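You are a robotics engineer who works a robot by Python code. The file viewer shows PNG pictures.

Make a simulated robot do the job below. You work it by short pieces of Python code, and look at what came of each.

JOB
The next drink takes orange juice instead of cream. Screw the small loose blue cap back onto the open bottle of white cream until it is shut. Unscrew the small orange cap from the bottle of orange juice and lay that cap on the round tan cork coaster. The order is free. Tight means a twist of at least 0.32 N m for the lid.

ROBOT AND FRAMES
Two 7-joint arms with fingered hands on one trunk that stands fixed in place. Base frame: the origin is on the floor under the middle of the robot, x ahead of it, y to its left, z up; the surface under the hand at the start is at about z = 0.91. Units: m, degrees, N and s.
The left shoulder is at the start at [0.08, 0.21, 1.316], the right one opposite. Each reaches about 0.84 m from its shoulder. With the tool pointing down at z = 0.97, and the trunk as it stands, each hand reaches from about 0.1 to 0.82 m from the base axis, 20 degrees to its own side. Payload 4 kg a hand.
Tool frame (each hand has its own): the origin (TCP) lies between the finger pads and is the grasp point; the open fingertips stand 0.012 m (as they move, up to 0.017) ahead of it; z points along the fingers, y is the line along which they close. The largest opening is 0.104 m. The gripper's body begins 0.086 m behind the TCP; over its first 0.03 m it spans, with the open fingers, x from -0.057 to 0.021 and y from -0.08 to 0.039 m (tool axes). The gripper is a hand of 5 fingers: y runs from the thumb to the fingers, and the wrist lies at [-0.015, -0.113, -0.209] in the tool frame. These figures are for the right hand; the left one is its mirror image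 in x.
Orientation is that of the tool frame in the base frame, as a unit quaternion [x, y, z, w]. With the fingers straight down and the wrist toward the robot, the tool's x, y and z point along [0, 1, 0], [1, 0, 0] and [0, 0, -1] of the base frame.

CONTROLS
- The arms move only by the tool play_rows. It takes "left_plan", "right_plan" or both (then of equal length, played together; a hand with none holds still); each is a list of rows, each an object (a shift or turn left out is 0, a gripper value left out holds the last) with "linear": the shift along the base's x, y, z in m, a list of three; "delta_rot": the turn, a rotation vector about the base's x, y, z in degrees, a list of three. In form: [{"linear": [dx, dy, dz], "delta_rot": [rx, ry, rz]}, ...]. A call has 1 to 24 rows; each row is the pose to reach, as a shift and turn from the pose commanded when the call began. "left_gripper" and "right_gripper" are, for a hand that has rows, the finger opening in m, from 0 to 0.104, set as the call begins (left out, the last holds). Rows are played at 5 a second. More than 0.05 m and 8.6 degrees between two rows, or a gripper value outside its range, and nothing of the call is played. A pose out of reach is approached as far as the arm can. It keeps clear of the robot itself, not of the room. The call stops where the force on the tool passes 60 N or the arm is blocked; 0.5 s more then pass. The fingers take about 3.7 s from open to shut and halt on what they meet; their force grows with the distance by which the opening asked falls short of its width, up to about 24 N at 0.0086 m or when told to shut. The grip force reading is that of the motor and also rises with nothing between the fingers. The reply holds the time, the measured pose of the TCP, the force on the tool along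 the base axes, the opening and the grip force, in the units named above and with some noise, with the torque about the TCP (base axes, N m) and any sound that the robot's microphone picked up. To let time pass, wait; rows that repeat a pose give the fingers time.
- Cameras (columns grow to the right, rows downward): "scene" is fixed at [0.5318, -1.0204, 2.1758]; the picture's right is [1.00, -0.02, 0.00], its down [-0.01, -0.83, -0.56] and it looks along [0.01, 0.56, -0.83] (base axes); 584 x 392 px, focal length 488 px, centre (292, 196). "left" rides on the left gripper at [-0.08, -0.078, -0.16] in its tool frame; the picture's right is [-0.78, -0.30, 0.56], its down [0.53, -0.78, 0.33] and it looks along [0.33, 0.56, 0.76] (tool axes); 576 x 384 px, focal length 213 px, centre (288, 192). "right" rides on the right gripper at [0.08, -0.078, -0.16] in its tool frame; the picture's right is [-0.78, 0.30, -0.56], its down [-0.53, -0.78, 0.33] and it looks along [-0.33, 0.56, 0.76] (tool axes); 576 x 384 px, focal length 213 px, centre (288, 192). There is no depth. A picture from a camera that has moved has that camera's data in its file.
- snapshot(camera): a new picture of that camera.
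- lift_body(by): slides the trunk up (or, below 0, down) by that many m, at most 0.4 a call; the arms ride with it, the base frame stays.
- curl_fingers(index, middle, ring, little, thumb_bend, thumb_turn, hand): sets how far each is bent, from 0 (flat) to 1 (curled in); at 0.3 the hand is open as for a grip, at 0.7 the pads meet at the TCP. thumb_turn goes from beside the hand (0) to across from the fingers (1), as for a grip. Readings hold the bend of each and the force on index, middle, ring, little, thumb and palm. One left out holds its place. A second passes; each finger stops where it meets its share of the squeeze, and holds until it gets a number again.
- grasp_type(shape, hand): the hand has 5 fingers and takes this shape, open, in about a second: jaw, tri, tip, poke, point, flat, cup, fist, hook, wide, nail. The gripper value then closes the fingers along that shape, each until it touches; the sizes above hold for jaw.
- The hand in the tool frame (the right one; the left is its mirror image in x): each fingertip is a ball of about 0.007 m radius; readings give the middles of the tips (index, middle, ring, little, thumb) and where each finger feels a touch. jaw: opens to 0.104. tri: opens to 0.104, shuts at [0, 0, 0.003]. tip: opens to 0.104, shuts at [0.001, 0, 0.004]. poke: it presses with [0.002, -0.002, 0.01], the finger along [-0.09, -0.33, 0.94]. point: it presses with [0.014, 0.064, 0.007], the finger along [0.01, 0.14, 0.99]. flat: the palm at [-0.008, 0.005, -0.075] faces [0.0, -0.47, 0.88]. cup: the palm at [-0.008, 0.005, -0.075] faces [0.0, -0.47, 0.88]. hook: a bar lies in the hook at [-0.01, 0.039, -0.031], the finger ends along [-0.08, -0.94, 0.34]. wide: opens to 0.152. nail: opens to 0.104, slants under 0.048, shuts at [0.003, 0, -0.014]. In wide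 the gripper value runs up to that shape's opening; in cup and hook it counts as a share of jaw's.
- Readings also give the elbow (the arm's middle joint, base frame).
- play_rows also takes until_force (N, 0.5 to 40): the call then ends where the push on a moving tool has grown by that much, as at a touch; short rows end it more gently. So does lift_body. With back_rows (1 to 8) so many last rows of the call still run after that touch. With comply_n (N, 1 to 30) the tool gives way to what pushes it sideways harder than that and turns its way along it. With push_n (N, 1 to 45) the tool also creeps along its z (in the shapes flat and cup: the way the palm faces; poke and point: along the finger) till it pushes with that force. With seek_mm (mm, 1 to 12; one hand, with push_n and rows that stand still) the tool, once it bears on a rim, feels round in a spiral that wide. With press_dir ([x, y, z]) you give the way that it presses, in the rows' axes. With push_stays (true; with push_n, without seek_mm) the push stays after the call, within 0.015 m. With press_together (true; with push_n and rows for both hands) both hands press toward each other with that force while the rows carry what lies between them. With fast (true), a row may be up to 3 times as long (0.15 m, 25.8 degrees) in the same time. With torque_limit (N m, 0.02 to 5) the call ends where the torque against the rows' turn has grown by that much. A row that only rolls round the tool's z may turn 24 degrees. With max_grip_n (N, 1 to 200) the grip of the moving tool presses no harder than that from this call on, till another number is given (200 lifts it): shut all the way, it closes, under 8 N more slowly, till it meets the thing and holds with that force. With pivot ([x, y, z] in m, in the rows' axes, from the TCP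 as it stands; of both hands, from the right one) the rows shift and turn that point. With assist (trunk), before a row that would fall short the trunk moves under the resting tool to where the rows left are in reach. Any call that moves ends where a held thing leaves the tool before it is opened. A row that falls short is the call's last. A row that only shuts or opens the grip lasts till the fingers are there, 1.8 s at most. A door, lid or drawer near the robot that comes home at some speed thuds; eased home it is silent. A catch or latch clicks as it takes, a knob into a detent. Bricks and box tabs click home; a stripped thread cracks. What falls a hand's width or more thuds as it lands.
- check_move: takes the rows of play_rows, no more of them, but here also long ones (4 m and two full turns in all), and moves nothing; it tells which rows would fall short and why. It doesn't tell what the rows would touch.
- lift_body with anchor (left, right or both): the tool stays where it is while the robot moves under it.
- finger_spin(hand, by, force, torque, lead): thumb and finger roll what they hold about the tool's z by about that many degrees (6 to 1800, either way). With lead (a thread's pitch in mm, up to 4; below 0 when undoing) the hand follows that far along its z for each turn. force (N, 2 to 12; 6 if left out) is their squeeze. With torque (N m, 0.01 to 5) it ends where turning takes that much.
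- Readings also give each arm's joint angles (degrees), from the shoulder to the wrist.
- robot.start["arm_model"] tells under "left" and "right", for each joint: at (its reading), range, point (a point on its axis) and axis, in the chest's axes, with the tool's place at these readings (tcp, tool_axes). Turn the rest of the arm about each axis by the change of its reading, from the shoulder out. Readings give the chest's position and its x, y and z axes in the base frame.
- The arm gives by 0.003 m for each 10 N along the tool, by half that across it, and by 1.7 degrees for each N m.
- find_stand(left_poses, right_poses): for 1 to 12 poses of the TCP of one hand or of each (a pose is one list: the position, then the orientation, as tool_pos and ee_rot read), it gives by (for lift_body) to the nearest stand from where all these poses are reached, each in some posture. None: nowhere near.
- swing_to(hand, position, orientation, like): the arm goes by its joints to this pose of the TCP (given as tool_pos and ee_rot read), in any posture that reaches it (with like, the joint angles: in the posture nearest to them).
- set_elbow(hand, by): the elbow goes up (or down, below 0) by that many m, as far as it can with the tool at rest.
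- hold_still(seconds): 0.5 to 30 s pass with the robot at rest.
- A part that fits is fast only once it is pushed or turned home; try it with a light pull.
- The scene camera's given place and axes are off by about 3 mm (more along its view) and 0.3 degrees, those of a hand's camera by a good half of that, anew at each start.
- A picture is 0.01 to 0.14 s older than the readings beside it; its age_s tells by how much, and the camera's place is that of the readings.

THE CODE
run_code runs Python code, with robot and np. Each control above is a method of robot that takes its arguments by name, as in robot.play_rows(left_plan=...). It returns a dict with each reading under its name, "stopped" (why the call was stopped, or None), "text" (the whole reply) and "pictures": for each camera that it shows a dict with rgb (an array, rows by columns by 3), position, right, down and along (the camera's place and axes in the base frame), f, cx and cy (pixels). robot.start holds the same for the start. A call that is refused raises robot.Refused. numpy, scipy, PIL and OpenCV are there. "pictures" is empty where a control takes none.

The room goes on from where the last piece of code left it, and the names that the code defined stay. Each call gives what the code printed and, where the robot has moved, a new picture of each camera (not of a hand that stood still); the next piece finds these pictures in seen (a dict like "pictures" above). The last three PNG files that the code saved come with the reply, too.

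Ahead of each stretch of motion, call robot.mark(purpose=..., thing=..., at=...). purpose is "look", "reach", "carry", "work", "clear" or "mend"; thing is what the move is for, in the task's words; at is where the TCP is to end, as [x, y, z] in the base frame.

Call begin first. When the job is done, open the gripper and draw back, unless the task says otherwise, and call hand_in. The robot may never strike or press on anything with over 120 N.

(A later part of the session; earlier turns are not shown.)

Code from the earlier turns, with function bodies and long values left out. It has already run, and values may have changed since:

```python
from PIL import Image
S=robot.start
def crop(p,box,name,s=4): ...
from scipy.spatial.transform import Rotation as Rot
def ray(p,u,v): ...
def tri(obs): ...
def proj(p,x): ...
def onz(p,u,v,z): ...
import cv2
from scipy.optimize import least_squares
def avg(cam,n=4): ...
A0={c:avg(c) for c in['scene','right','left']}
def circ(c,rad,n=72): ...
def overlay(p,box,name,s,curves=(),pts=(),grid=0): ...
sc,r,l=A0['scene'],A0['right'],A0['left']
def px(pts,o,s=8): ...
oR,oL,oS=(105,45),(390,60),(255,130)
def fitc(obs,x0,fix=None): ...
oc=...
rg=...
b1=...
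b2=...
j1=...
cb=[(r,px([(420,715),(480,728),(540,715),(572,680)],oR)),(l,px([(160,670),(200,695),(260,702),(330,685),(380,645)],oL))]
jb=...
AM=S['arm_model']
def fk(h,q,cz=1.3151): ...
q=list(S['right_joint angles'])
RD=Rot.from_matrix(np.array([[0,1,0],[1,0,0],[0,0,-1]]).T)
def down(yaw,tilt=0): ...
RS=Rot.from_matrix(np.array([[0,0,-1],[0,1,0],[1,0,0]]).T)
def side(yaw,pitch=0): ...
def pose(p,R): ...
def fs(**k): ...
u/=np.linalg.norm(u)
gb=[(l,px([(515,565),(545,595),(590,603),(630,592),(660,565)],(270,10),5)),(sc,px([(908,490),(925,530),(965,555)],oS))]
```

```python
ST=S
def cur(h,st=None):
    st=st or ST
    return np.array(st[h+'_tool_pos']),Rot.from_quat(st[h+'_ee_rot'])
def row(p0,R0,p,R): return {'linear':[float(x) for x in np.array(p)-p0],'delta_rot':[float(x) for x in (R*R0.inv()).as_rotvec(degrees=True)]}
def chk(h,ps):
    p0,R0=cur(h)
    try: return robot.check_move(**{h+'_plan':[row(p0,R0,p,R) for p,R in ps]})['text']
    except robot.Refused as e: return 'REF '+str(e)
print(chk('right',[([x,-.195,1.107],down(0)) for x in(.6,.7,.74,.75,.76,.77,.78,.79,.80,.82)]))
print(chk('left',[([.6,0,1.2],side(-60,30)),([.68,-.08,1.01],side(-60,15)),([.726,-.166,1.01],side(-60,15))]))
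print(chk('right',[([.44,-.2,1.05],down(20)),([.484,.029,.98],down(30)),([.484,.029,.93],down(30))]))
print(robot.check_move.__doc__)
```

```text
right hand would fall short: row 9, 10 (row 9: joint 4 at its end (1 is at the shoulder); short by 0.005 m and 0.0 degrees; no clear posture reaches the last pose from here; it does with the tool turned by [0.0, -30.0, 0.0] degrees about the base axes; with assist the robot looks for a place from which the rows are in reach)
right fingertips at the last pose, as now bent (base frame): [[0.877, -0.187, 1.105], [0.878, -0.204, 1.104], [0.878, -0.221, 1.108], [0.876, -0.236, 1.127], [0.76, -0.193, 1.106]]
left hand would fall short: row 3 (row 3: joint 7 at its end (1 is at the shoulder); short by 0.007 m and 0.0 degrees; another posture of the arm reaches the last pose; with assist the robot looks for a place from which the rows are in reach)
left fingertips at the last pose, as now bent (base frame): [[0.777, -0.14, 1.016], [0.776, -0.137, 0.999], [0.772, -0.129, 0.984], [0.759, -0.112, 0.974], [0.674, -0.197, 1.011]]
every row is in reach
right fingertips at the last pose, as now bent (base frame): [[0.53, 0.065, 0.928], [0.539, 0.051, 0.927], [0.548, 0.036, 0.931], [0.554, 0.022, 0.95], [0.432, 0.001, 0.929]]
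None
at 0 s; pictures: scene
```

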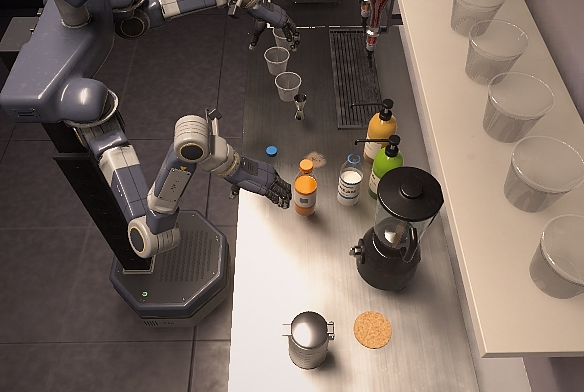

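```python
def ik(h,p,R,q0,cz,w=1e-4,ez=None,lim=True):
    rg=np.array(AM[h]['range'],float)
    if not lim: rg=rg*0+[-400,400]
    q0=np.clip(q0,rg[:,0]+.01,rg[:,1]-.01)
    def f(q):
        a,b,pts=fk(h,q,cz)
        e=list(a+[.004,-.001,-.001]-np.array(p))+list(.2*(Rot.from_matrix(b)*R.inv()).as_rotvec())+list(w*np.radians(q-q0))
        if ez is not None: e.append(.02*(pts[3][2]-ez))
        return e
    s=least_squares(f,q0,bounds=(rg[:,0],rg[:,1]),max_nfev=100)
    return s.x,np.linalg.norm(s.fun[:6])
for cz in(1.315,1.2,1.12):
  for tgt,R,nm in[([.726,-.166,1.01],side(-62,15),'cream'),([.635,-.08,1.01],side(-62,15),'out'),([.59,-.198,1.01],side(-62,15),'juice')]:
    for dz in(0,.06,-.06):
      out=[]
      for q0 in([0,60,-49,50,57,-30,150],[0,60,-49,50,-120,30,-30],[0,60,-49,50,0,30,60]):
        q,e=ik('left',tgt,R,np.array(q0,float),cz,ez=(cz+1.05)/2+dz)
        out.append((q.round().astype(int).tolist(),round(e,3)))
      print(cz,nm,dz,fk('left',q,cz)[2][3].round(2),out)
```

```text
1.315 cream 0 [0.35 0.17 1.18] [([-44, 63, 96, 27, -117, 17, 113], np.float64(0.0)), ([-33, 50, 17, 27, -164, -3, -128], np.float64(0.0)), ([-14, 63, -96, 27, 139, 24, 31], np.float64(0.0))]
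1.315 cream 0.06 [0.36 0.13 1.24] [([-39, 73, 139, 27, -145, 25, 94], np.float64(0.0)), ([-33, 50, 17, 27, -164, -3, -128], np.float64(0.0)), ([-19, 72, -138, 27, 164, 29, 52], np.float64(0.0))]
1.315 cream -0.06 [0.3  0.15 1.12] [([-39, 52, 43, 27, -72, 6, 118], np.float64(0.0)), ([-33, 50, 17, 27, -164, -3, -128], np.float64(0.0)), ([-18, 53, -46, 27, 109, 14, 12], np.float64(0.0))]
1.315 out 0 [ 0.18 -0.04  1.18] [([19, 43, -84, 69, -42, -28, 172], np.float64(0.0)), ([-63, 34, 67, 69, -141, 21, -172], np.float64(0.0)), ([-64, 62, 111, 69, 36, -40, -38], np.float64(0.0))]
1.315 out 0.06 [ 0.22 -0.04  1.24] [([19, 43, -84, 69, -42, -28, 172], np.float64(0.0)), ([-63, 34, 67, 69, -141, 21, -172], np.float64(0.0)), ([-58, 74, 127, 69, 29, -47, -54], np.float64(0.0))]
1.315 out -0.06 [ 0.15 -0.01  1.12] [([19, 43, -84, 69, -42, -28, 172], np.float64(0.0)), ([-63, 33, 67, 69, -141, 21, -172], np.float64(0.0)), ([-68, 50, 94, 69, 41, -32, -20], np.float64(0.0))]
1.315 juice 0 [0.11 0.04 1.07] [([-6, 42, -72, 62, -43, -40, 172], np.float64(0.0)), ([-78, 42, 73, 62, -149, 6, -172], np.float64(0.0)), ([-75, 38, 63, 62, 164, 5, -116], np.float64(0.0))]
1.315 juice 0.06 [0.11 0.04 1.07] [([-6, 42, -72, 62, -43, -40, 172], np.float64(0.0)), ([-78, 42, 73, 62, -149, 6, -172], np.float64(0.0)), ([-75, 38, 63, 62, 164, 5, -117], np.float64(0.0))]
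1.315 juice -0.06 [0.11 0.04 1.07] [([-6, 42, -72, 62, -43, -40, 172], np.float64(0.0)), ([-78, 42, 73, 62, -149, 6, -172], np.float64(0.0)), ([-75, 38, 63, 62, 164, 5, -116], np.float64(0.0))]
1.2 cream 0 [0.36 0.21 1.1 ] [([-4, 71, -88, 48, -11, -29, 172], np.float64(0.0)), ([-52, 62, 68, 47, -164, 17, -172], np.float64(0.008)), ([-4, 71, -88, 48, -11, -29, 172], np.float64(0.0))]
1.2 cream 0.06 [0.36 0.21 1.1 ] [([-4, 71, -88, 48, -11, -29, 172], np.float64(0.0)), ([-52, 62, 68, 47, -164, 17, -172], np.float64(0.008)), ([-4, 71, -88, 48, -11, -29, 172], np.float64(0.0))]
1.2 cream -0.06 [0.35 0.21 1.06] [([-5, 64, -72, 48, -13, -27, 158], np.float64(0.0)), ([-52, 62, 68, 47, -164, 17, -172], np.float64(0.008)), ([-5, 64, -72, 48, -13, -27, 157], np.float64(0.0))]
1.2 out 0 [0.33 0.33 1.09] [([21, 69, -98, 85, -13, -42, 172], np.float64(0.0)), ([-70, 55, 84, 84, -164, 38, -172], np.float64(0.004)), ([21, 69, -98, 85, -13, -42, 172], np.float64(0.0))]
1.2 out 0.06 [0.33 0.33 1.09] [([21, 69, -98, 85, -13, -42, 172], np.float64(0.0)), ([-70, 55, 84, 84, -164, 38, -172], np.float64(0.004)), ([21, 69, -98, 85, -13, -42, 172], np.float64(0.0))]
1.2 out -0.06 [0.32 0.33 1.06] [([22, 63, -92, 84, -13, -41, 164], np.float64(0.0)), ([-70, 55, 84, 84, -164, 38, -172], np.float64(0.004)), ([22, 63, -92, 84, -13, -41, 164], np.float64(0.0))]
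1.2 juice 0 [0.36 0.23 1.08] [([0, 67, -93, 78, -13, -55, 172], np.float64(0.0)), ([-22, 104, -147, 77, -164, 55, 41], np.float64(0.006)), ([0, 67, -93, 78, -13, -55, 172], np.float64(0.0))]
1.2 juice 0.06 [0.36 0.23 1.08] [([0, 67, -93, 78, -13, -55, 172], np.float64(0.0)), ([-22, 104, -147, 77, -164, 55, 41], np.float64(0.006)), ([0, 67, -93, 78, -13, -55, 172], np.float64(0.0))]
1.2 juice -0.06 [0.35 0.23 1.06] [([0, 63, -89, 78, -15, -54, 168], np.float64(0.0)), ([-22, 104, -147, 77, -164, 55, 41], np.float64(0.006)), ([0, 63, -89, 78, -15, -54, 168], np.float64(0.0))]
1.12 cream 0 [0.38 0.22 1.08] [([-1, 83, -93, 55, 8, -32, 165], np.float64(0.0)), ([-13, 105, -144, 55, -164, 27, 32], np.float64(0.002)), ([-1, 83, -93, 55, 8, -32, 165], np.float64(0.0))]
1.12 cream 0.06 [0.38 0.22 1.11] [([-2, 87, -101, 55, 9, -32, 172], np.float64(0.0)), ([-15, 106, -147, 55, -164, 27, 36], np.float64(0.002)), ([-2, 87, -101, 55, 9, -32, 172], np.float64(0.0))]
1.12 cream -0.06 [0.36 0.22 1.02] [([-3, 73, -73, 55, 4, -34, 146], np.float64(0.0)), ([-12, 104, -140, 55, -164, 28, 29], np.float64(0.002)), ([-3, 73, -73, 55, 4, -34, 145], np.float64(0.0))]
1.12 out 0 [0.35 0.34 1.08] [([21, 83, -97, 90, 3, -45, 169], np.float64(0.0)), ([18, 97, -106, 89, -164, 44, -5], np.float64(0.02)), ([21, 83, -97, 90, 3, -45, 169], np.float64(0.0))]
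1.12 out 0.06 [0.35 0.34 1.1 ] [([21, 85, -99, 90, 3, -45, 172], np.float64(0.0)), ([18, 99, -108, 90, -164, 44, -2], np.float64(0.019)), ([21, 85, -99, 90, 3, -45, 172], np.float64(0.0))]
1.12 out -0.06 [0.34 0.33 1.02] [([21, 72, -86, 90, 2, -46, 154], np.float64(0.0)), ([19, 94, -103, 89, -164, 44, -8], np.float64(0.02)), ([21, 72, -86, 90, 2, -46, 153], np.float64(0.0))]
1.12 juice 0 [0.38 0.23 1.08] [([0, 83, -96, 83, 3, -59, 172], np.float64(0.0)), ([-9, 106, -125, 83, -164, 55, 21], np.float64(0.0)), ([0, 83, -96, 83, 3, -59, 172], np.float64(0.0))]
1.12 juice 0.06 [0.38 0.23 1.09] [([0, 83, -96, 83, 3, -59, 172], np.float64(0.0)), ([-9, 106, -126, 83, -164, 55, 21], np.float64(0.0)), ([0, 83, -96, 83, 3, -59, 172], np.float64(0.0))]
1.12 juice -0.06 [0.36 0.23 1.02] [([0, 72, -84, 83, -2, -59, 159], np.float64(0.0)), ([-9, 106, -125, 83, -164, 55, 21], np.float64(0.0)), ([0, 72, -84, 83, -3, -59, 159], np.float64(0.0))]
at 0 s; pictures: none, as the robot has not moved
```

```python
qL=np.array([0,70,-80,70,0,-40,150.]);qR=np.array(S['right_joint angles'])
for cz in(1.18,1.13):
  for tgt,R,nm in[([.66,-.04,1.025],side(-62,0),'pre'),([.726,-.166,1.025],side(-62,0),'cream'),([.64,-.08,1.025],side(-62,0),'out'),([.59,-.198,1.025],side(-62,0),'juice'),([.59,-.198,1.025],side(-80,0),'juice80')]:
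    out=[]
    for ez in(1.03,1.08):
        q,e=ik('left',tgt,R,qL,cz,ez=ez);out.append((q.round().astype(int).tolist(),round(float(e),3),fk('left',q,cz)[2][3].round(2).tolist()))
    print(cz,nm,out)
  for tgt,R,nm in[([.58,-.16,1.19],down(0),'wait'),([.635,-.07,1.135],down(20),'cap20'),([.635,-.07,1.135],down(-40),'cap-40'),([.586,-.19,1.125],down(-20),'or-20'),([.586,-.19,1.125],down(20),'or20'),([.586,-.19,1.165],down(0),'orup'),([.743,-.58,.94],down(-34,20),'coaster')]:
    out=[]
    for ez in(1.12,1.25):
        q,e=ik('right',tgt,R,qR,cz,ez=ez);out.append((q.round().astype(int).tolist(),round(float(e),3),fk('right',q,cz)[2][3].round(2).tolist()))
    print(cz,nm,out)
```

```text
1.18 pre [([26, 49, -78, 81, -35, -24, 172], 0.0, [0.27, 0.33, 0.98]), ([26, 49, -78, 81, -35, -24, 172], 0.0, [0.27, 0.33, 0.98])]
1.18 cream [([-14, 52, -37, 47, -54, -15, 172], 0.0, [0.3, 0.17, 0.98]), ([-14, 52, -37, 47, -54, -16, 172], 0.0, [0.3, 0.17, 0.98])]
1.18 out [([20, 48, -77, 82, -36, -30, 172], 0.0, [0.28, 0.31, 0.98]), ([20, 48, -77, 82, -36, -30, 172], 0.0, [0.28, 0.31, 0.98])]
1.18 juice [([-3, 46, -68, 76, -42, -44, 172], 0.0, [0.29, 0.22, 0.97]), ([-3, 46, -68, 76, -42, -44, 172], 0.0, [0.29, 0.22, 0.97])]
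1.18 juice80 [([7, 51, -73, 74, -35, -18, 172], 0.0, [0.3, 0.26, 0.99]), ([7, 51, -73, 74, -35, -18, 172], 0.0, [0.3, 0.26, 0.99])]
1.18 wait [([16, 87, -31, 77, 37, -115, 27], 0.0, [0.36, -0.3, 1.15]), ([34, 105, -61, 77, 73, -95, 42], 0.0, [0.31, -0.39, 1.25])]
1.18 cap20 [([5, 82, -29, 64, 35, -99, 10], 0.0, [0.37, -0.24, 1.12]), ([22, 104, -76, 64, 82, -75, 24], 0.0, [0.34, -0.34, 1.25])]
1.18 cap-40 [([-7, 89, -40, 51, 11, -115, 63], 0.0, [0.38, -0.19, 1.16]), ([2, 104, -77, 51, 55, -105, 79], 0.0, [0.37, -0.24, 1.25])]
1.18 or-20 [([22, 81, -43, 83, 32, -114, 47], 0.0, [0.35, -0.33, 1.12]), ([36, 104, -74, 83, 68, -93, 64], 0.0, [0.3, -0.4, 1.25])]
1.18 or20 [([32, 81, -42, 81, 59, -98, 11], 0.0, [0.32, -0.38, 1.12]), ([46, 104, -74, 81, 91, -72, 18], 0.0, [0.27, -0.43, 1.25])]
1.18 orup [([19, 82, -28, 80, 34, -114, 22], 0.0, [0.35, -0.31, 1.12]), ([40, 105, -66, 80, 76, -88, 40], 0.0, [0.29, -0.41, 1.25])]
1.18 coaster [([39, 79, -76, 21, 49, -31, 29], 0.0, [0.29, -0.41, 1.12]), ([35, 91, -147, 21, 117, -19, 33], 0.0, [0.32, -0.39, 1.2])]
1.13 pre [([27, 60, -83, 85, -23, -30, 172], 0.0, [0.3, 0.35, 0.98]), ([27, 61, -83, 85, -23, -30, 172], 0.0, [0.3, 0.35, 0.98])]
1.13 cream [([-5, 62, -61, 52, -32, -24, 172], 0.0, [0.34, 0.2, 0.98]), ([-5, 62, -61, 52, -32, -24, 172], 0.0, [0.34, 0.2, 0.98])]
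1.13 out [([22, 60, -82, 87, -25, -37, 172], 0.0, [0.31, 0.32, 0.98]), ([22, 60, -82, 87, -24, -37, 172], 0.0, [0.31, 0.32, 0.98])]
1.13 juice [([-1, 58, -77, 81, -29, -51, 172], 0.0, [0.33, 0.23, 0.97]), ([-1, 58, -77, 81, -29, -51, 172], 0.0, [0.33, 0.23, 0.97])]
1.13 juice80 [([9, 62, -80, 79, -22, -24, 172], 0.0, [0.34, 0.27, 0.98]), ([9, 62, -80, 79, -22, -24, 172], 0.0, [0.34, 0.27, 0.98])]
1.13 wait [([17, 97, -33, 69, 43, -115, 27], 0.0, [0.36, -0.31, 1.15]), ([33, 115, -64, 69, 82, -94, 39], 0.0, [0.3, -0.38, 1.25])]
1.13 cap20 [([6, 91, -33, 58, 42, -100, 11], 0.0, [0.38, -0.25, 1.12]), ([21, 114, -81, 57, 93, -75, 21], 0.0, [0.33, -0.33, 1.25])]
1.13 cap-40 [([-8, 98, -45, 43, 18, -115, 62], 0.0, [0.38, -0.18, 1.16]), ([0, 114, -86, 43, 66, -104, 76], 0.0, [0.35, -0.23, 1.25])]
1.13 or-20 [([22, 91, -44, 77, 39, -115, 47], 0.0, [0.35, -0.34, 1.12]), ([36, 114, -76, 77, 78, -92, 61], 0.0, [0.29, -0.39, 1.25])]
1.13 or20 [([32, 91, -43, 75, 66, -99, 12], 0.0, [0.32, -0.38, 1.12]), ([46, 114, -77, 75, 102, -72, 15], 0.0, [0.26, -0.42, 1.25])]
1.13 orup [([19, 91, -30, 73, 39, -114, 23], 0.0, [0.36, -0.32, 1.12]), ([40, 115, -69, 73, 86, -87, 37], 0.0, [0.28, -0.4, 1.25])]
1.13 coaster [([41, 88, -94, 24, 66, -33, 32], 0.0, [0.29, -0.42, 1.12]), ([36, 97, -147, 24, 120, -22, 31], 0.0, [0.31, -0.39, 1.18])]
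at 0 s; pictures: none, as the robot has not moved
```

```python
from scipy.interpolate import PchipInterpolator, CubicSpline
from scipy.spatial.transform import RotationSpline, Slerp
CMD={h:cur(h) for h in('left','right')}
def curve(h,wps):
    p0,R0=CMD[h];P=np.array([p0]+[w[0] for w in wps],float);Rs=[R0]+[w[1] for w in wps]
    d=[max(np.linalg.norm(P[i+1]-P[i])/.05,np.degrees((Rs[i+1]*Rs[i].inv()).magnitude())/8.6,1e-3) for i in range(len(wps))]
    s=np.r_[0,np.cumsum(d)];L=s[-1];s/=L
    fp=PchipInterpolator(s,P);fr=Slerp(s,Rot.concatenate(Rs))
    return fp,fr,L
def ease(n):
    t=(np.arange(n)+.5)/n;v=np.minimum(1,np.minimum(t,1-t)/.25);v=np.sin(v*np.pi/2);c=np.cumsum(v);return np.clip(c/c[-1],0,1)
def plan(n=None,speed=.7,**hw):
    cs={h:curve(h,w) for h,w in hw.items()}
    if n is None: n=int(min(24,max(3,np.ceil(max(c[2] for c in cs.values())/speed/.82))))
    out={};traj={}
    for h,(fp,fr,L) in cs.items():
        traj[h]=[(fp(t),fr(t)) for t in ease(n)]
        out[h+'_plan']=[row(*CMD[h],p,R) for p,R in traj[h]]
    return out,traj
def show(st,hs=('left','right')):
    print('stopped:',st['stopped'],'clock',st.get('clock'))
    for h in hs:
        if h+'_tool_pos' not in st: continue
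        R=Rot.from_quat(st[h+'_ee_rot']).as_matrix()
        print(h,'pos',st[h+'_tool_pos'],'z',R[:,2].round(3),'y',R[:,1].round(3),'F',st[h+'_ft_force'],'T',st[h+'_torque'],'w',st[h+'_gripper_width'],'g',st[h+'_grip_force'])
        print('   ff',st[h+'_finger forces'],'tips',st[h+'_fingertips'],'\n   q',st[h+'_joint angles'],'elb',st[h+'_elbow'])
    for k in st:
        if k not in S: print('  ',k,st[k])
    print('  chest',st.get('chest position'))
def go(n=None,speed=.7,left=None,right=None,**kw):
    global ST
    hw={h:w for h,w in(('left',left),('right',right)) if w}
    pl,tr=plan(n,speed,**hw)
    ST=robot.play_rows(**pl,**kw)
    for h in hw:
        CMD[h]=(np.array(hw[h][-1][0],float),hw[h][-1][1]) if not ST['stopped'] and 'push_n' not in kw and 'comply_n' not in kw else cur(h)
    show(ST,list(hw));return ST
def test(n=None,speed=.7,**hw):
    pl,tr=plan(n,speed,**hw);print(len(list(pl.values())[0]),robot.check_move(**pl)['text']);return tr
W=[([.455,-.22,1.13],down(7)),([.468,-.06,1.02],down(15)),([.484,.029,.975],down(20))]
pl,tr=plan(right=W);t=robot.check_move(**pl)['text'];print(t)
if t.startswith('every'):
    robot.mark(purpose='reach',thing='small loose blue cap',at=[.484,.029,.93])
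    ST=robot.grasp_type(shape='tip',hand='right');show(ST,['right'])
    go(right=W,right_gripper=.056)
```

```text
every row is in reach
right fingertips at the last pose, as now bent (base frame): [[0.535, 0.057, 0.973], [0.542, 0.041, 0.972], [0.548, 0.025, 0.976], [0.551, 0.01, 0.995], [0.428, 0.011, 0.974]]
stopped: None clock 0.9
right pos [0.4686, -0.3948, 1.2749] z [-0.001  0.001 -1.   ] y [ 1.    -0.004 -0.001] F [-0.4, -0.4, 0.3] T [0.01, 0.0, 0.0] w 0.1033 g 0.0
   ff [0.1, 0.0, 0.1, 0.1, 0.0, 0.1] tips [[0.0006, 0.0574, 0.004], [-0.0093, -0.004, -0.0423], [-0.0248, -0.0071, -0.0504], [-0.036, -0.0089, -0.0559], [0.0003, -0.0585, 0.0022]] 
   q [57.4, 74.1, -26.1, 94.8, 56.7, -115.4, 6.3] elb [0.2273, -0.4547, 1.2161]
  chest [0.0027, -0.0009, 1.3151]
stopped: None clock 5.5
right pos [0.4826, 0.0306, 0.9747] z [ 0.  0. -1.] y [0.939 0.344 0.   ] F [0.4, 0.0, -0.1] T [0.0, 0.0, -0.02] w 0.0532 g 0.1
   ff [0.1, 0.0, 0.0, 0.0, 0.0, 0.0] tips [[-0.0003, 0.0337, 0.0037], [-0.0096, -0.0042, -0.0472], [-0.0246, -0.0062, -0.0562], [-0.0372, -0.0078, -0.0626], [0.0, -0.0346, 0.0031]] 
   q [18.4, 47.9, -78.9, 95.2, 20.5, -76.4, 48.4] elb [0.2809, -0.2957, 1.1097]
   right joints allow a turn about the tool's z of [70.0, -190.0]
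  chest [0.0032, 0.0007, 1.3154]
at 6 s; pictures: scene, right
```

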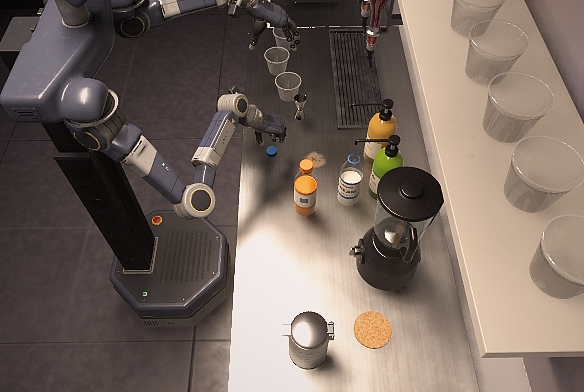

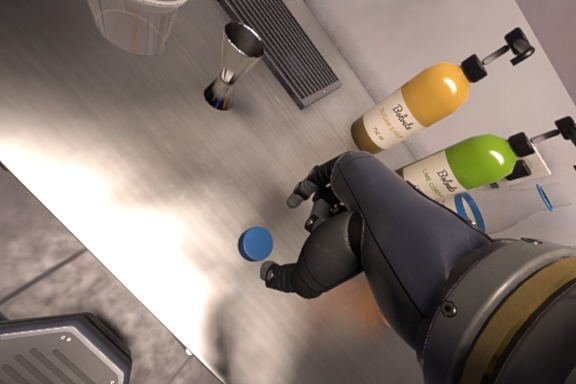

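```python
r1=avg('right')
def tips(h,st=None):
    st=st or ST;p,R=cur(h,st);return p+R.apply(np.array(st[h+'_fingertips']))
overlay(r1,(225,180,325,295),'a.png',9,[circ([.484,.029,.925],.0185)],pts=tips('right')[[0,4]])
crop(r1,(440,150,576,260),'b.png',8)
print(r1['position'])
```

```text
[0.3819 0.0793 1.1339]
at 6 s; pictures: a.png, b.png
```

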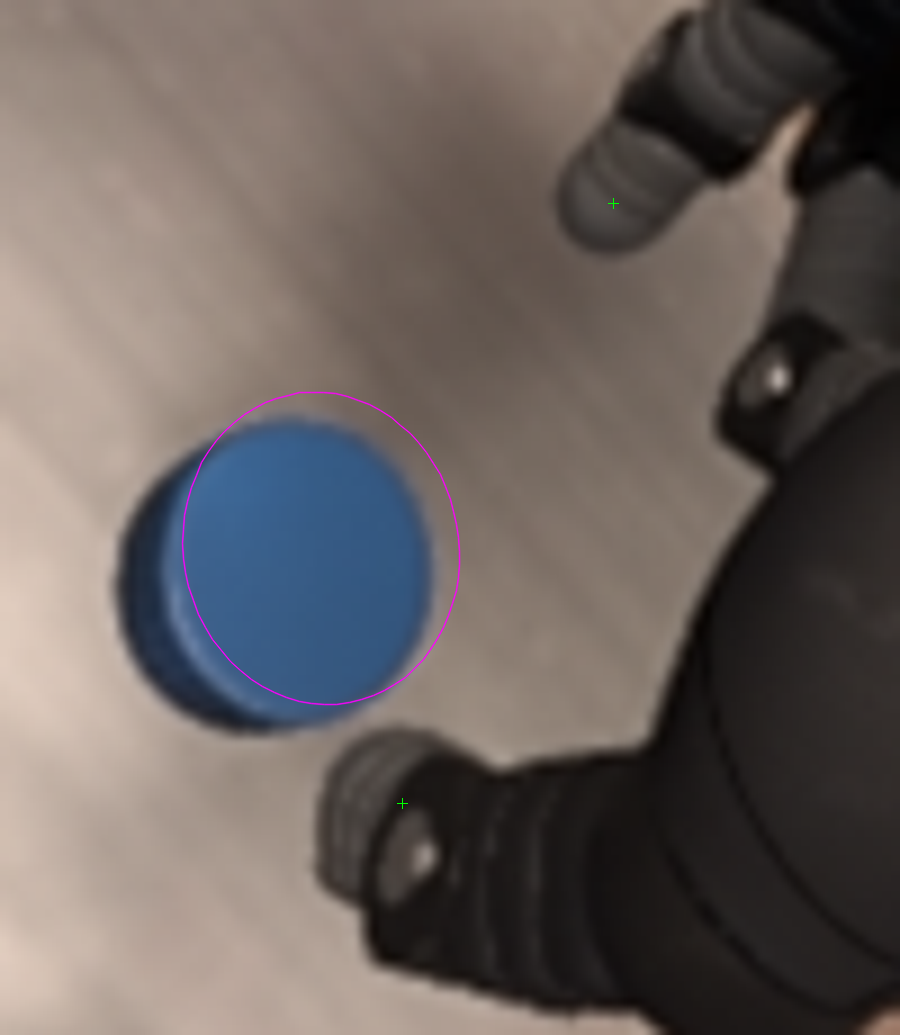

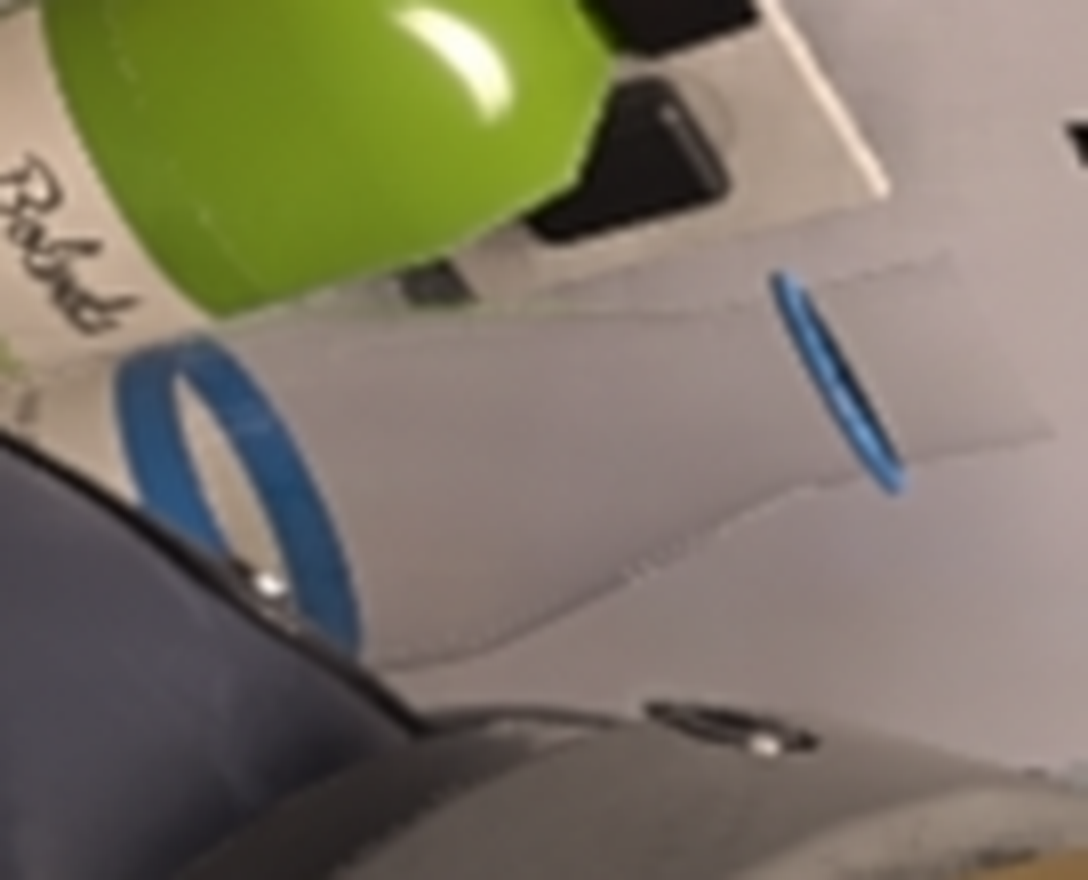

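```python
o=(225,180)
top=(r1,px([(163,570),(175,490),(220,437),(290,417),(360,438),(410,490),(432,570),(420,645),(375,705),(300,727),(230,705),(182,645)],o,9))
bot=(r1,px([(145,490),(122,540),(116,590),(130,655),(175,712),(240,736)],o,9))
lt=(l,px([(160,290),(195,210),(290,172),(390,202),(455,275),(472,350),(435,425),(345,458),(245,432),(180,365)],(390,240),16))
print(fitc([top,lt],[.484,.029,.925,.0185]))
for z in(.918,.922,.926,.93): 
    c,e=fitc([top],[.484,.029,z,.0185],{2:z});print(c,e,fitc([bot],[c[0],c[1],.91,c[3]],{0:c[0],1:c[1],3:c[3]}),fitc([lt],[.484,.029,z,.0185],{2:z}))
def onaxis(p,u,v,xy):
    o,d=ray(p,u,v);t=((np.array(xy)-o[:2])@d[:2])/(d[:2]@d[:2]);return (o+t*d).round(4)
for nm,(u,v) in dict(ringL=(776,272),ringR=(900,493),topL=(955,253),topR=(1057,432),shL=(335,310),shR=(500,645),nkL=(705,315),nkR=(800,490)).items():
    print(nm,onaxis(r1,440+u/8,150+v/8,[.7215,-.157]))
print(tri([(r1,440+838/8,150+383/8),(r,172.2,62.7),(l,416.2,80)]))
# table height from mat corner
print('mat corner',tri([(r1,303,108.5),(l,328,200)]))
```

```text
(array([0.4834, 0.0281, 0.9181, 0.0186]), 0.73)
[0.483  0.0275 0.918  0.0186] 0.22 (array([0.483 , 0.0275, 0.9038, 0.0186]), 0.11) (array([0.4849, 0.03  , 0.918 , 0.0184]), 0.07)
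[0.4811 0.0285 0.922  0.0183] 0.22 (array([0.4811, 0.0285, 0.9083, 0.0183]), 0.12) (array([0.4845, 0.0298, 0.922 , 0.0182]), 0.07)
[0.4792 0.0294 0.926  0.0179] 0.22 (array([0.4792, 0.0294, 0.9124, 0.0179]), 0.1) (array([0.484 , 0.0296, 0.926 , 0.0181]), 0.07)
[0.4774 0.0304 0.93   0.0176] 0.22 (array([0.4774, 0.0304, 0.9167, 0.0176]), 0.12) (array([0.4836, 0.0294, 0.93  , 0.018 ]), 0.07)
ringL [ 0.7303 -0.1433  1.1072]
ringR [ 0.7093 -0.1728  1.1075]
topL [ 0.7284 -0.1464  1.1244]
topR [ 0.7123 -0.1692  1.1243]
shL [ 0.7362 -0.1324  1.0561]
shR [ 0.7003 -0.1827  1.0571]
nkL [ 0.7283 -0.1466  1.0979]
nkR [ 0.7113 -0.1705  1.0981]
(array([ 0.7199, -0.1571,  1.108 ]), [[0.3, -1.1], [0.7, -0.2], [0.8, 0.8]])
mat corner (array([0.7154, 0.1312, 0.9118]), [[-0.3, -0.7], [0.4, -0.2]])
at 6 s; pictures: none, as the robot has not moved
```

```python
CMD['right']=cur('right')
go(right=[([.482,.028,.927],down(20))],n=4)
r2=avg('right')
overlay(r2,(235,180,335,295),'a.png',9,[circ([.482,.028,.920],.0184),circ([.482,.028,.906],.0184)],pts=tips('right')[[0,4]])
```

```text
stopped: None clock 6.7
right pos [0.4829, 0.0289, 0.9271] z [ 0.  0. -1.] y [0.939 0.344 0.   ] F [-0.2, -0.6, -0.4] T [0.02, 0.03, -0.01] w 0.0532 g 0.0
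   ff [0.0, 0.1, 0.0, 0.0, 0.1, 0.0] tips [[-0.0003, 0.0337, 0.0037], [-0.0096, -0.0042, -0.0472], [-0.0246, -0.0062, -0.0562], [-0.0372, -0.0078, -0.0626], [0.0, -0.0346, 0.0031]] 
   q [20.6, 43.3, -83.2, 90.7, 16.0, -69.2, 48.7] elb [0.2671, -0.2998, 1.0977]
   right joints allow a turn about the tool's z of [150.0, -160.0]
  chest [0.0043, 0.0005, 1.3163]
at 7 s; pictures: scene, right, a.png
```

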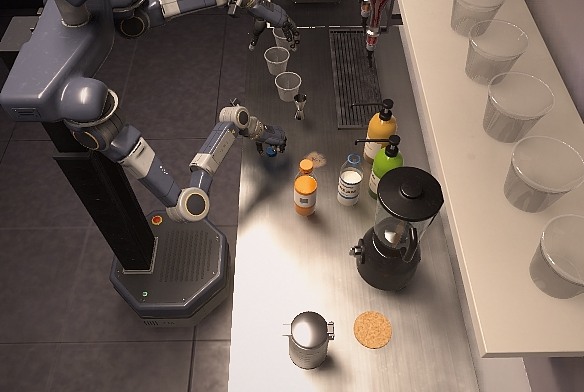

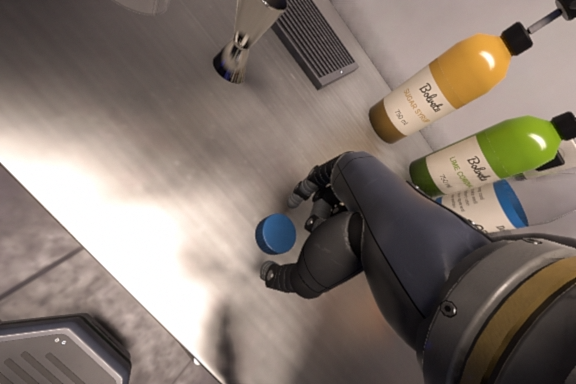

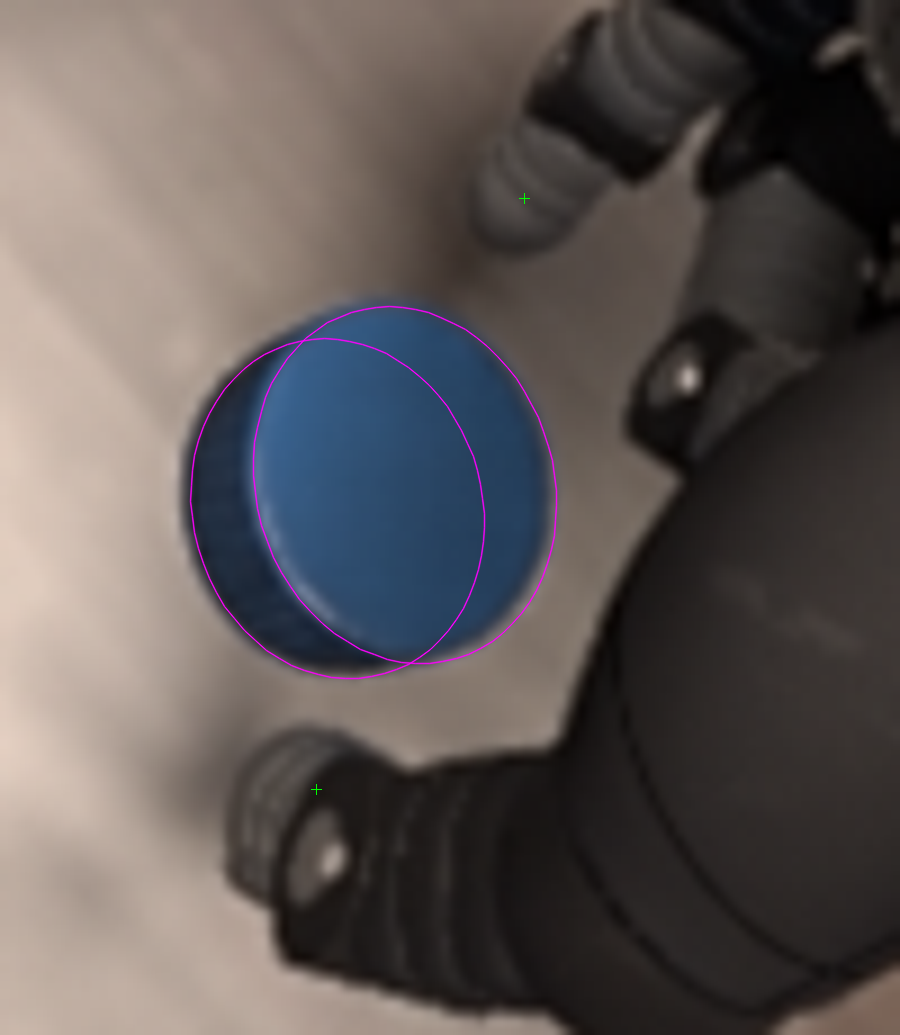

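```python
s=robot.snapshot(camera='right');print([k for k in s]);print(s.get('right_tool_pos'))
for p,R in[(r,Rot.from_quat(S['right_ee_rot'])),(r1,down(20.1)),(r2,down(20.1))]:
    print((p['position']-R.apply([.08,-.078,-.16])).round(4),R.inv().apply([p['right'],p['down'],p['along']]).round(4).tolist())
o=(235,180)
top2=(r2,px([(245,480),(258,385),(300,325),(380,297),(460,322),(520,390),(549,490),(537,580),(490,640),(415,659),(335,628),(272,560)],o,9))
print(fitc([top,top2],[.484,.029,.925,.0185]),fitc([top,top2,lt],[.484,.029,.925,.0185]))
for z in(.918,.921,.924): print(fitc([top2],[.484,.029,z,.0185],{2:z}))
print('mat corner',tri([(r1,303,108.5),(r2,320.5,89),(l,328,200)]))
```

```text
['stopped', 'text', 'taken', 'pictures']
None
[ 0.4666 -0.3948  1.2757] [[-0.7773, 0.2976, -0.5542], [-0.5356, -0.7752, 0.335], [-0.3299, 0.5572, 0.762]]
[0.4826 0.031  0.9739] [[-0.7765, 0.2966, -0.5559], [-0.5346, -0.7771, 0.3322], [-0.3334, 0.5551, 0.7619]]
[0.481  0.0287 0.9276] [[-0.7776, 0.2959, -0.5548], [-0.5344, -0.776, 0.3352], [-0.3312, 0.557, 0.7615]]
(array([0.4833, 0.0279, 0.9177, 0.0188]), 0.4) (array([0.4835, 0.0281, 0.9176, 0.0188]), 0.63)
(array([0.4832, 0.0284, 0.918 , 0.0189]), 0.29)
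(array([0.4814, 0.0292, 0.921 , 0.0185]), 0.29)
(array([0.4796, 0.0301, 0.924 , 0.0182]), 0.29)
mat corner (array([0.7151, 0.1308, 0.9123]), [[-0.1, -0.6], [-0.3, -0.3], [0.5, -0.2]])
at 7 s; pictures: none, as the robot has not moved
```

```python
def still(h,n=1,**kw):
    global ST
    ST=robot.play_rows(**{h+'_plan':[{'linear':[0,0,0]}]*n},**kw);show(ST,[h]);return ST
go(right=[([.4824,.0284,.9165],down(20))],n=3,until_force=2.5)
if not ST['stopped']:
    still('right',1,right_gripper=0.0,max_grip_n=10)
    r3=avg('right');crop(r3,(235,180,335,295),'a.png',9)
```

```text
stopped: stopped in row 3 (right hand): the force on the tool changed by as much as was asked; the commanded pose now lies on the row's line, as far along as the tool got clock 8.0
right pos [0.483, 0.0276, 0.9211] z [-0.     0.003 -1.   ] y [0.939 0.344 0.   ] F [-0.1, 0.1, 0.0] T [0.03, 0.01, -0.02] w 0.0553 g 0.0
   ff [0.0, 0.0, 0.1, 0.0, 0.0, 0.1] tips [[0.0003, 0.035, 0.0042], [-0.0096, -0.0042, -0.0472], [-0.0246, -0.0062, -0.0562], [-0.0372, -0.0078, -0.0626], [0.0001, -0.0366, 0.0032]] 
   q [20.6, 42.7, -83.3, 89.9, 15.4, -68.3, 48.6] elb [0.26, -0.2998, 1.0939]
   right joints allow a turn about the tool's z of [150.0, -150.0]
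   stopped in row 3 (right hand) the force on the tool changed by as much as was asked; the commanded pose now lies on the row's line, as far along as the tool got
  chest [0.0046, 0.0005, 1.3162]
at 8 s; pictures: scene, right
```

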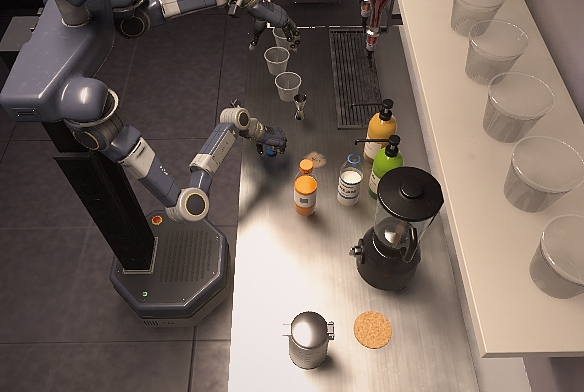

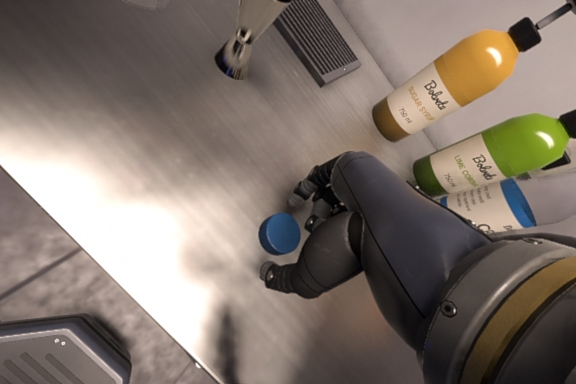

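```python
def toolcam(p,h='right'):
    q=dict(p);m=np.array([1,1,1]) if h=='right' else np.array([-1,1,1])
    q['position']=np.array([.08,-.078,-.16])*m
    q['right']=np.array([-.7771,.2965,-.5551])*m*(1 if h=='right' else -1);q['down']=np.array([-.5347,-.7763,.3339])*m;q['along']=np.array([-.3319,.5563,.7618])*m
    return q
r3=avg('right');t3=toolcam(r3)
overlay(t3,(235,180,335,295),'a.png',9,[circ([0,0,-.0015],.0184),circ([0,0,.0125],.0184)],pts=np.array(ST['right_fingertips'])[[0,4]])
```

```text
at 8 s; pictures: a.png
```

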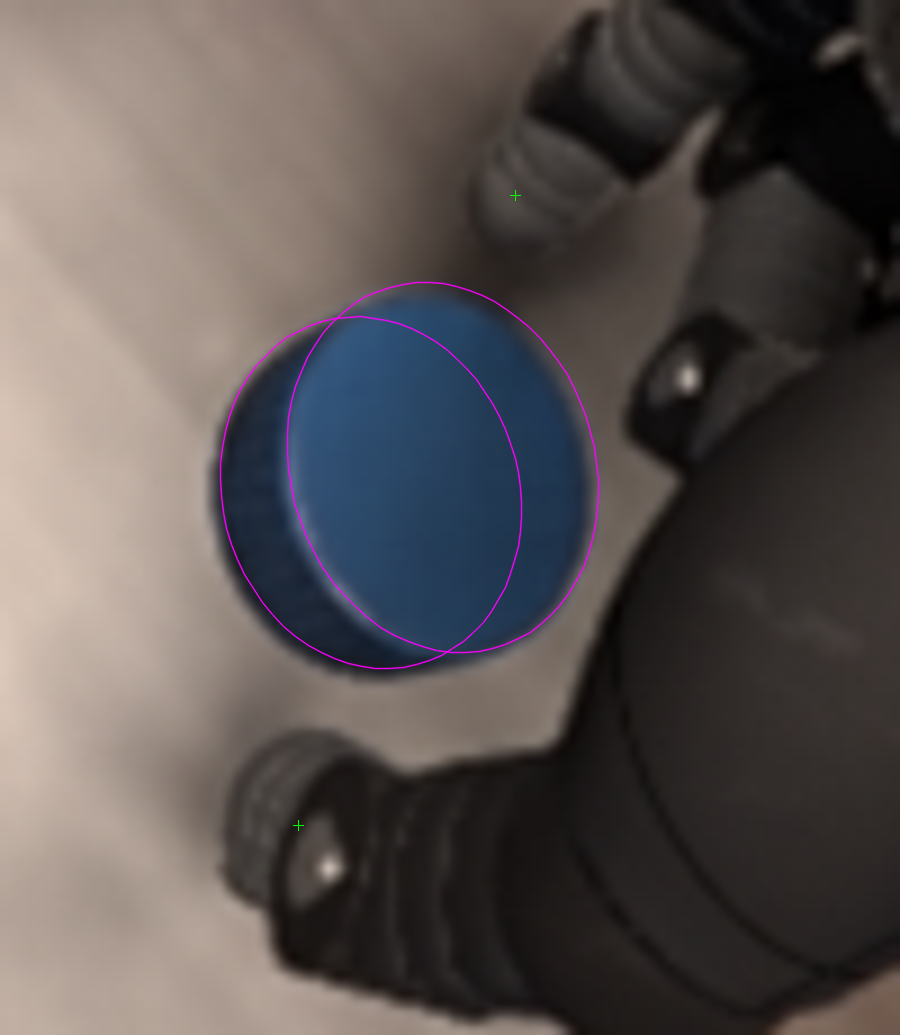

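```python
still('right',1,right_gripper=0.0,max_grip_n=10)
r3=avg('right');t3=toolcam(r3)
overlay(t3,(235,180,335,295),'a.png',9,[circ([0,0,-.0015],.0184),circ([0,0,.0125],.0184)],pts=np.array(ST['right_fingertips'])[[0,4]])
```

```text
stopped: None clock 10.1
right pos [0.4826, 0.0289, 0.9226] z [ 0.001  0.002 -1.   ] y [0.939 0.344 0.002] F [-0.1, 0.1, 1.9] T [0.03, -0.04, -0.03] w 0.0299 g 10.1
   ff [10.2, 0.0, 0.1, 0.0, 8.5, 0.1] tips [[0.0013, 0.0222, 0.0042], [-0.0089, -0.0035, -0.0534], [-0.0247, -0.0079, -0.0609], [-0.0358, -0.0077, -0.0672], [-0.0004, -0.023, 0.0034]] 
   q [20.7, 42.6, -83.3, 90.0, 15.3, -68.3, 48.6] elb [0.259, -0.2987, 1.097]
   left_mean force [0.03, 0.08, -0.15]
   right_mean force [0.08, -0.1, 1.67]
   right_touch [[0.0022, 0.0182, 0.0053], None, None, None, [0.0018, -0.018, 0.0028]]
   right joints allow a turn about the tool's z of [150.0, -150.0]
  chest [0.0042, 0.0004, 1.3163]
at 10 s; pictures: scene, right, a.png
```

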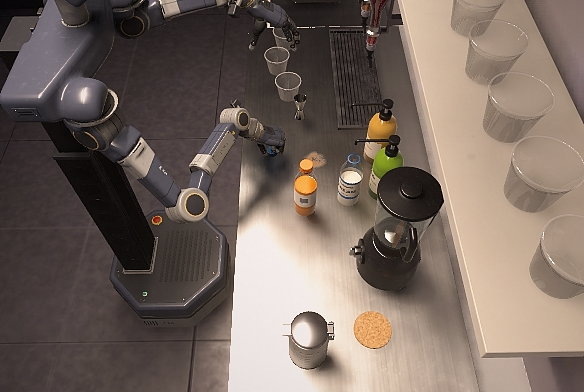

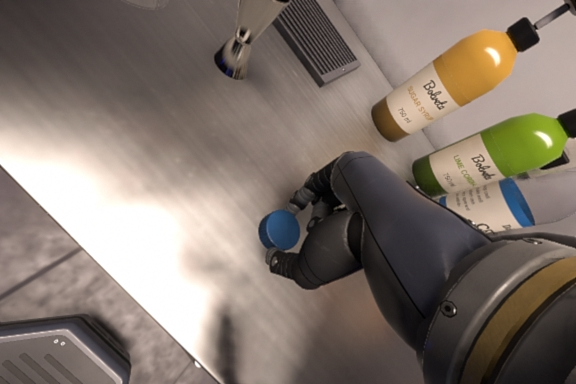

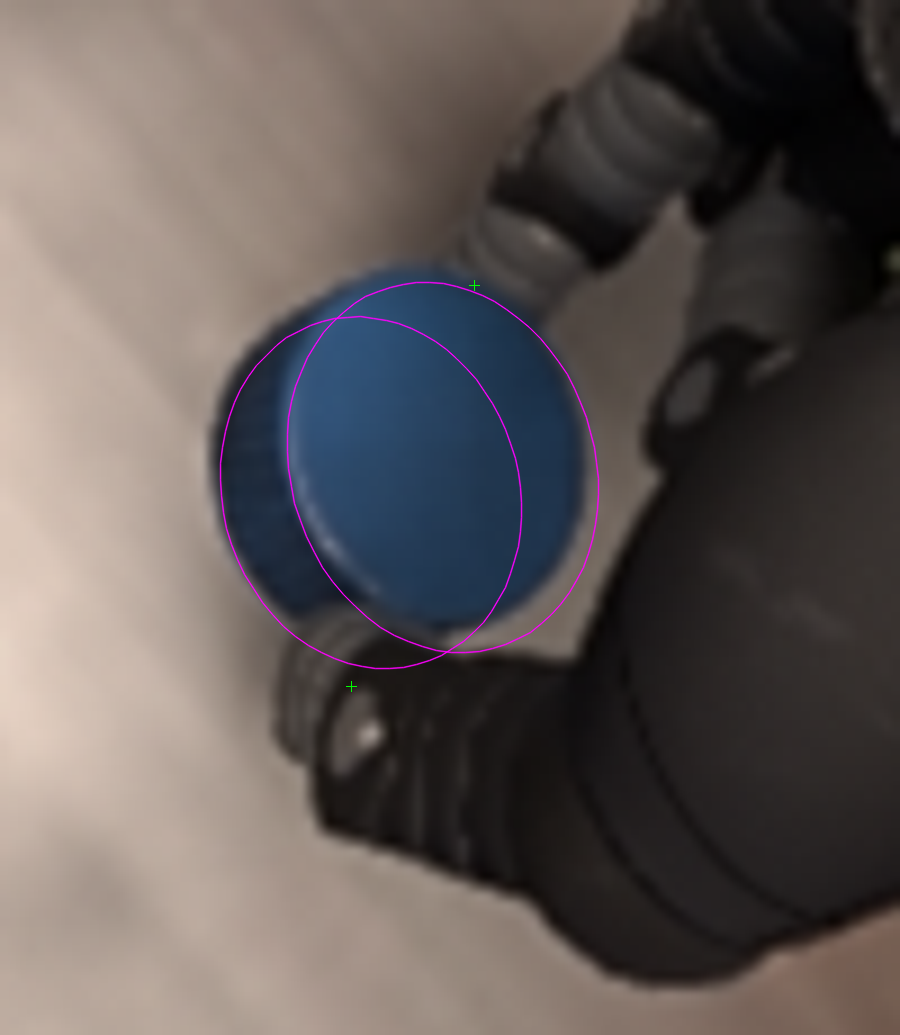

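```python
CMD['right']=(np.array([.4826,.0285,.9215]),down(20))
W=[([.4826,.024,.96],down(19)),([.48,-.03,1.03],down(14)),([.49,-.10,1.12],down(7)),([.53,-.14,1.172],down(2)),([.585,-.15,1.18],down(0))]
pl,tr=plan(right=W);t=robot.check_move(**pl)['text'];print(t)
if t.startswith('every'):
    robot.mark(purpose='carry',thing='small loose blue cap',at=[.585,-.15,1.18])
    go(right=W)
    r4=avg('right');t4=toolcam(r4)
    overlay(t4,(235,180,335,295),'a.png',9,[circ([0,0,-.0015],.0184),circ([0,0,.0125],.0184)],pts=np.array(ST['right_fingertips'])[[0,4]])
    crop(r4,(150,80,370,300),'b.png',5)
```

```text
every row is in reach
right fingertips at the last pose, as now bent (base frame): [[0.607, -0.149, 1.176], [0.581, -0.159, 1.233], [0.577, -0.175, 1.241], [0.577, -0.186, 1.247], [0.562, -0.15, 1.177]]
stopped: None clock 13.9
right pos [0.5856, -0.1508, 1.1807] z [-0.     0.003 -1.   ] y [1.    0.004 0.   ] F [0.3, -0.6, 0.4] T [-0.03, 0.01, 0.01] w 0.0299 g 4.0
   ff [4.2, 0.0, 0.0, 0.0, 4.1, 0.0] tips [[0.0013, 0.0222, 0.0042], [-0.0089, -0.0028, -0.0562], [-0.0246, -0.0047, -0.0631], [-0.0359, -0.0061, -0.0689], [0.0005, -0.0236, 0.0028]] 
   q [28.2, 71.9, -52.7, 89.7, 40.6, -97.1, 37.8] elb [0.3195, -0.3596, 1.2127]
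   right_touch [[0.0019, 0.017, 0.005], None, None, None, [0.0026, -0.0188, 0.0035]]
   right joints allow a turn about the tool's z of [120.0, -120.0]
  chest [0.0048, -0.0, 1.3168]
at 14 s; pictures: scene, right, a.png, b.png
```

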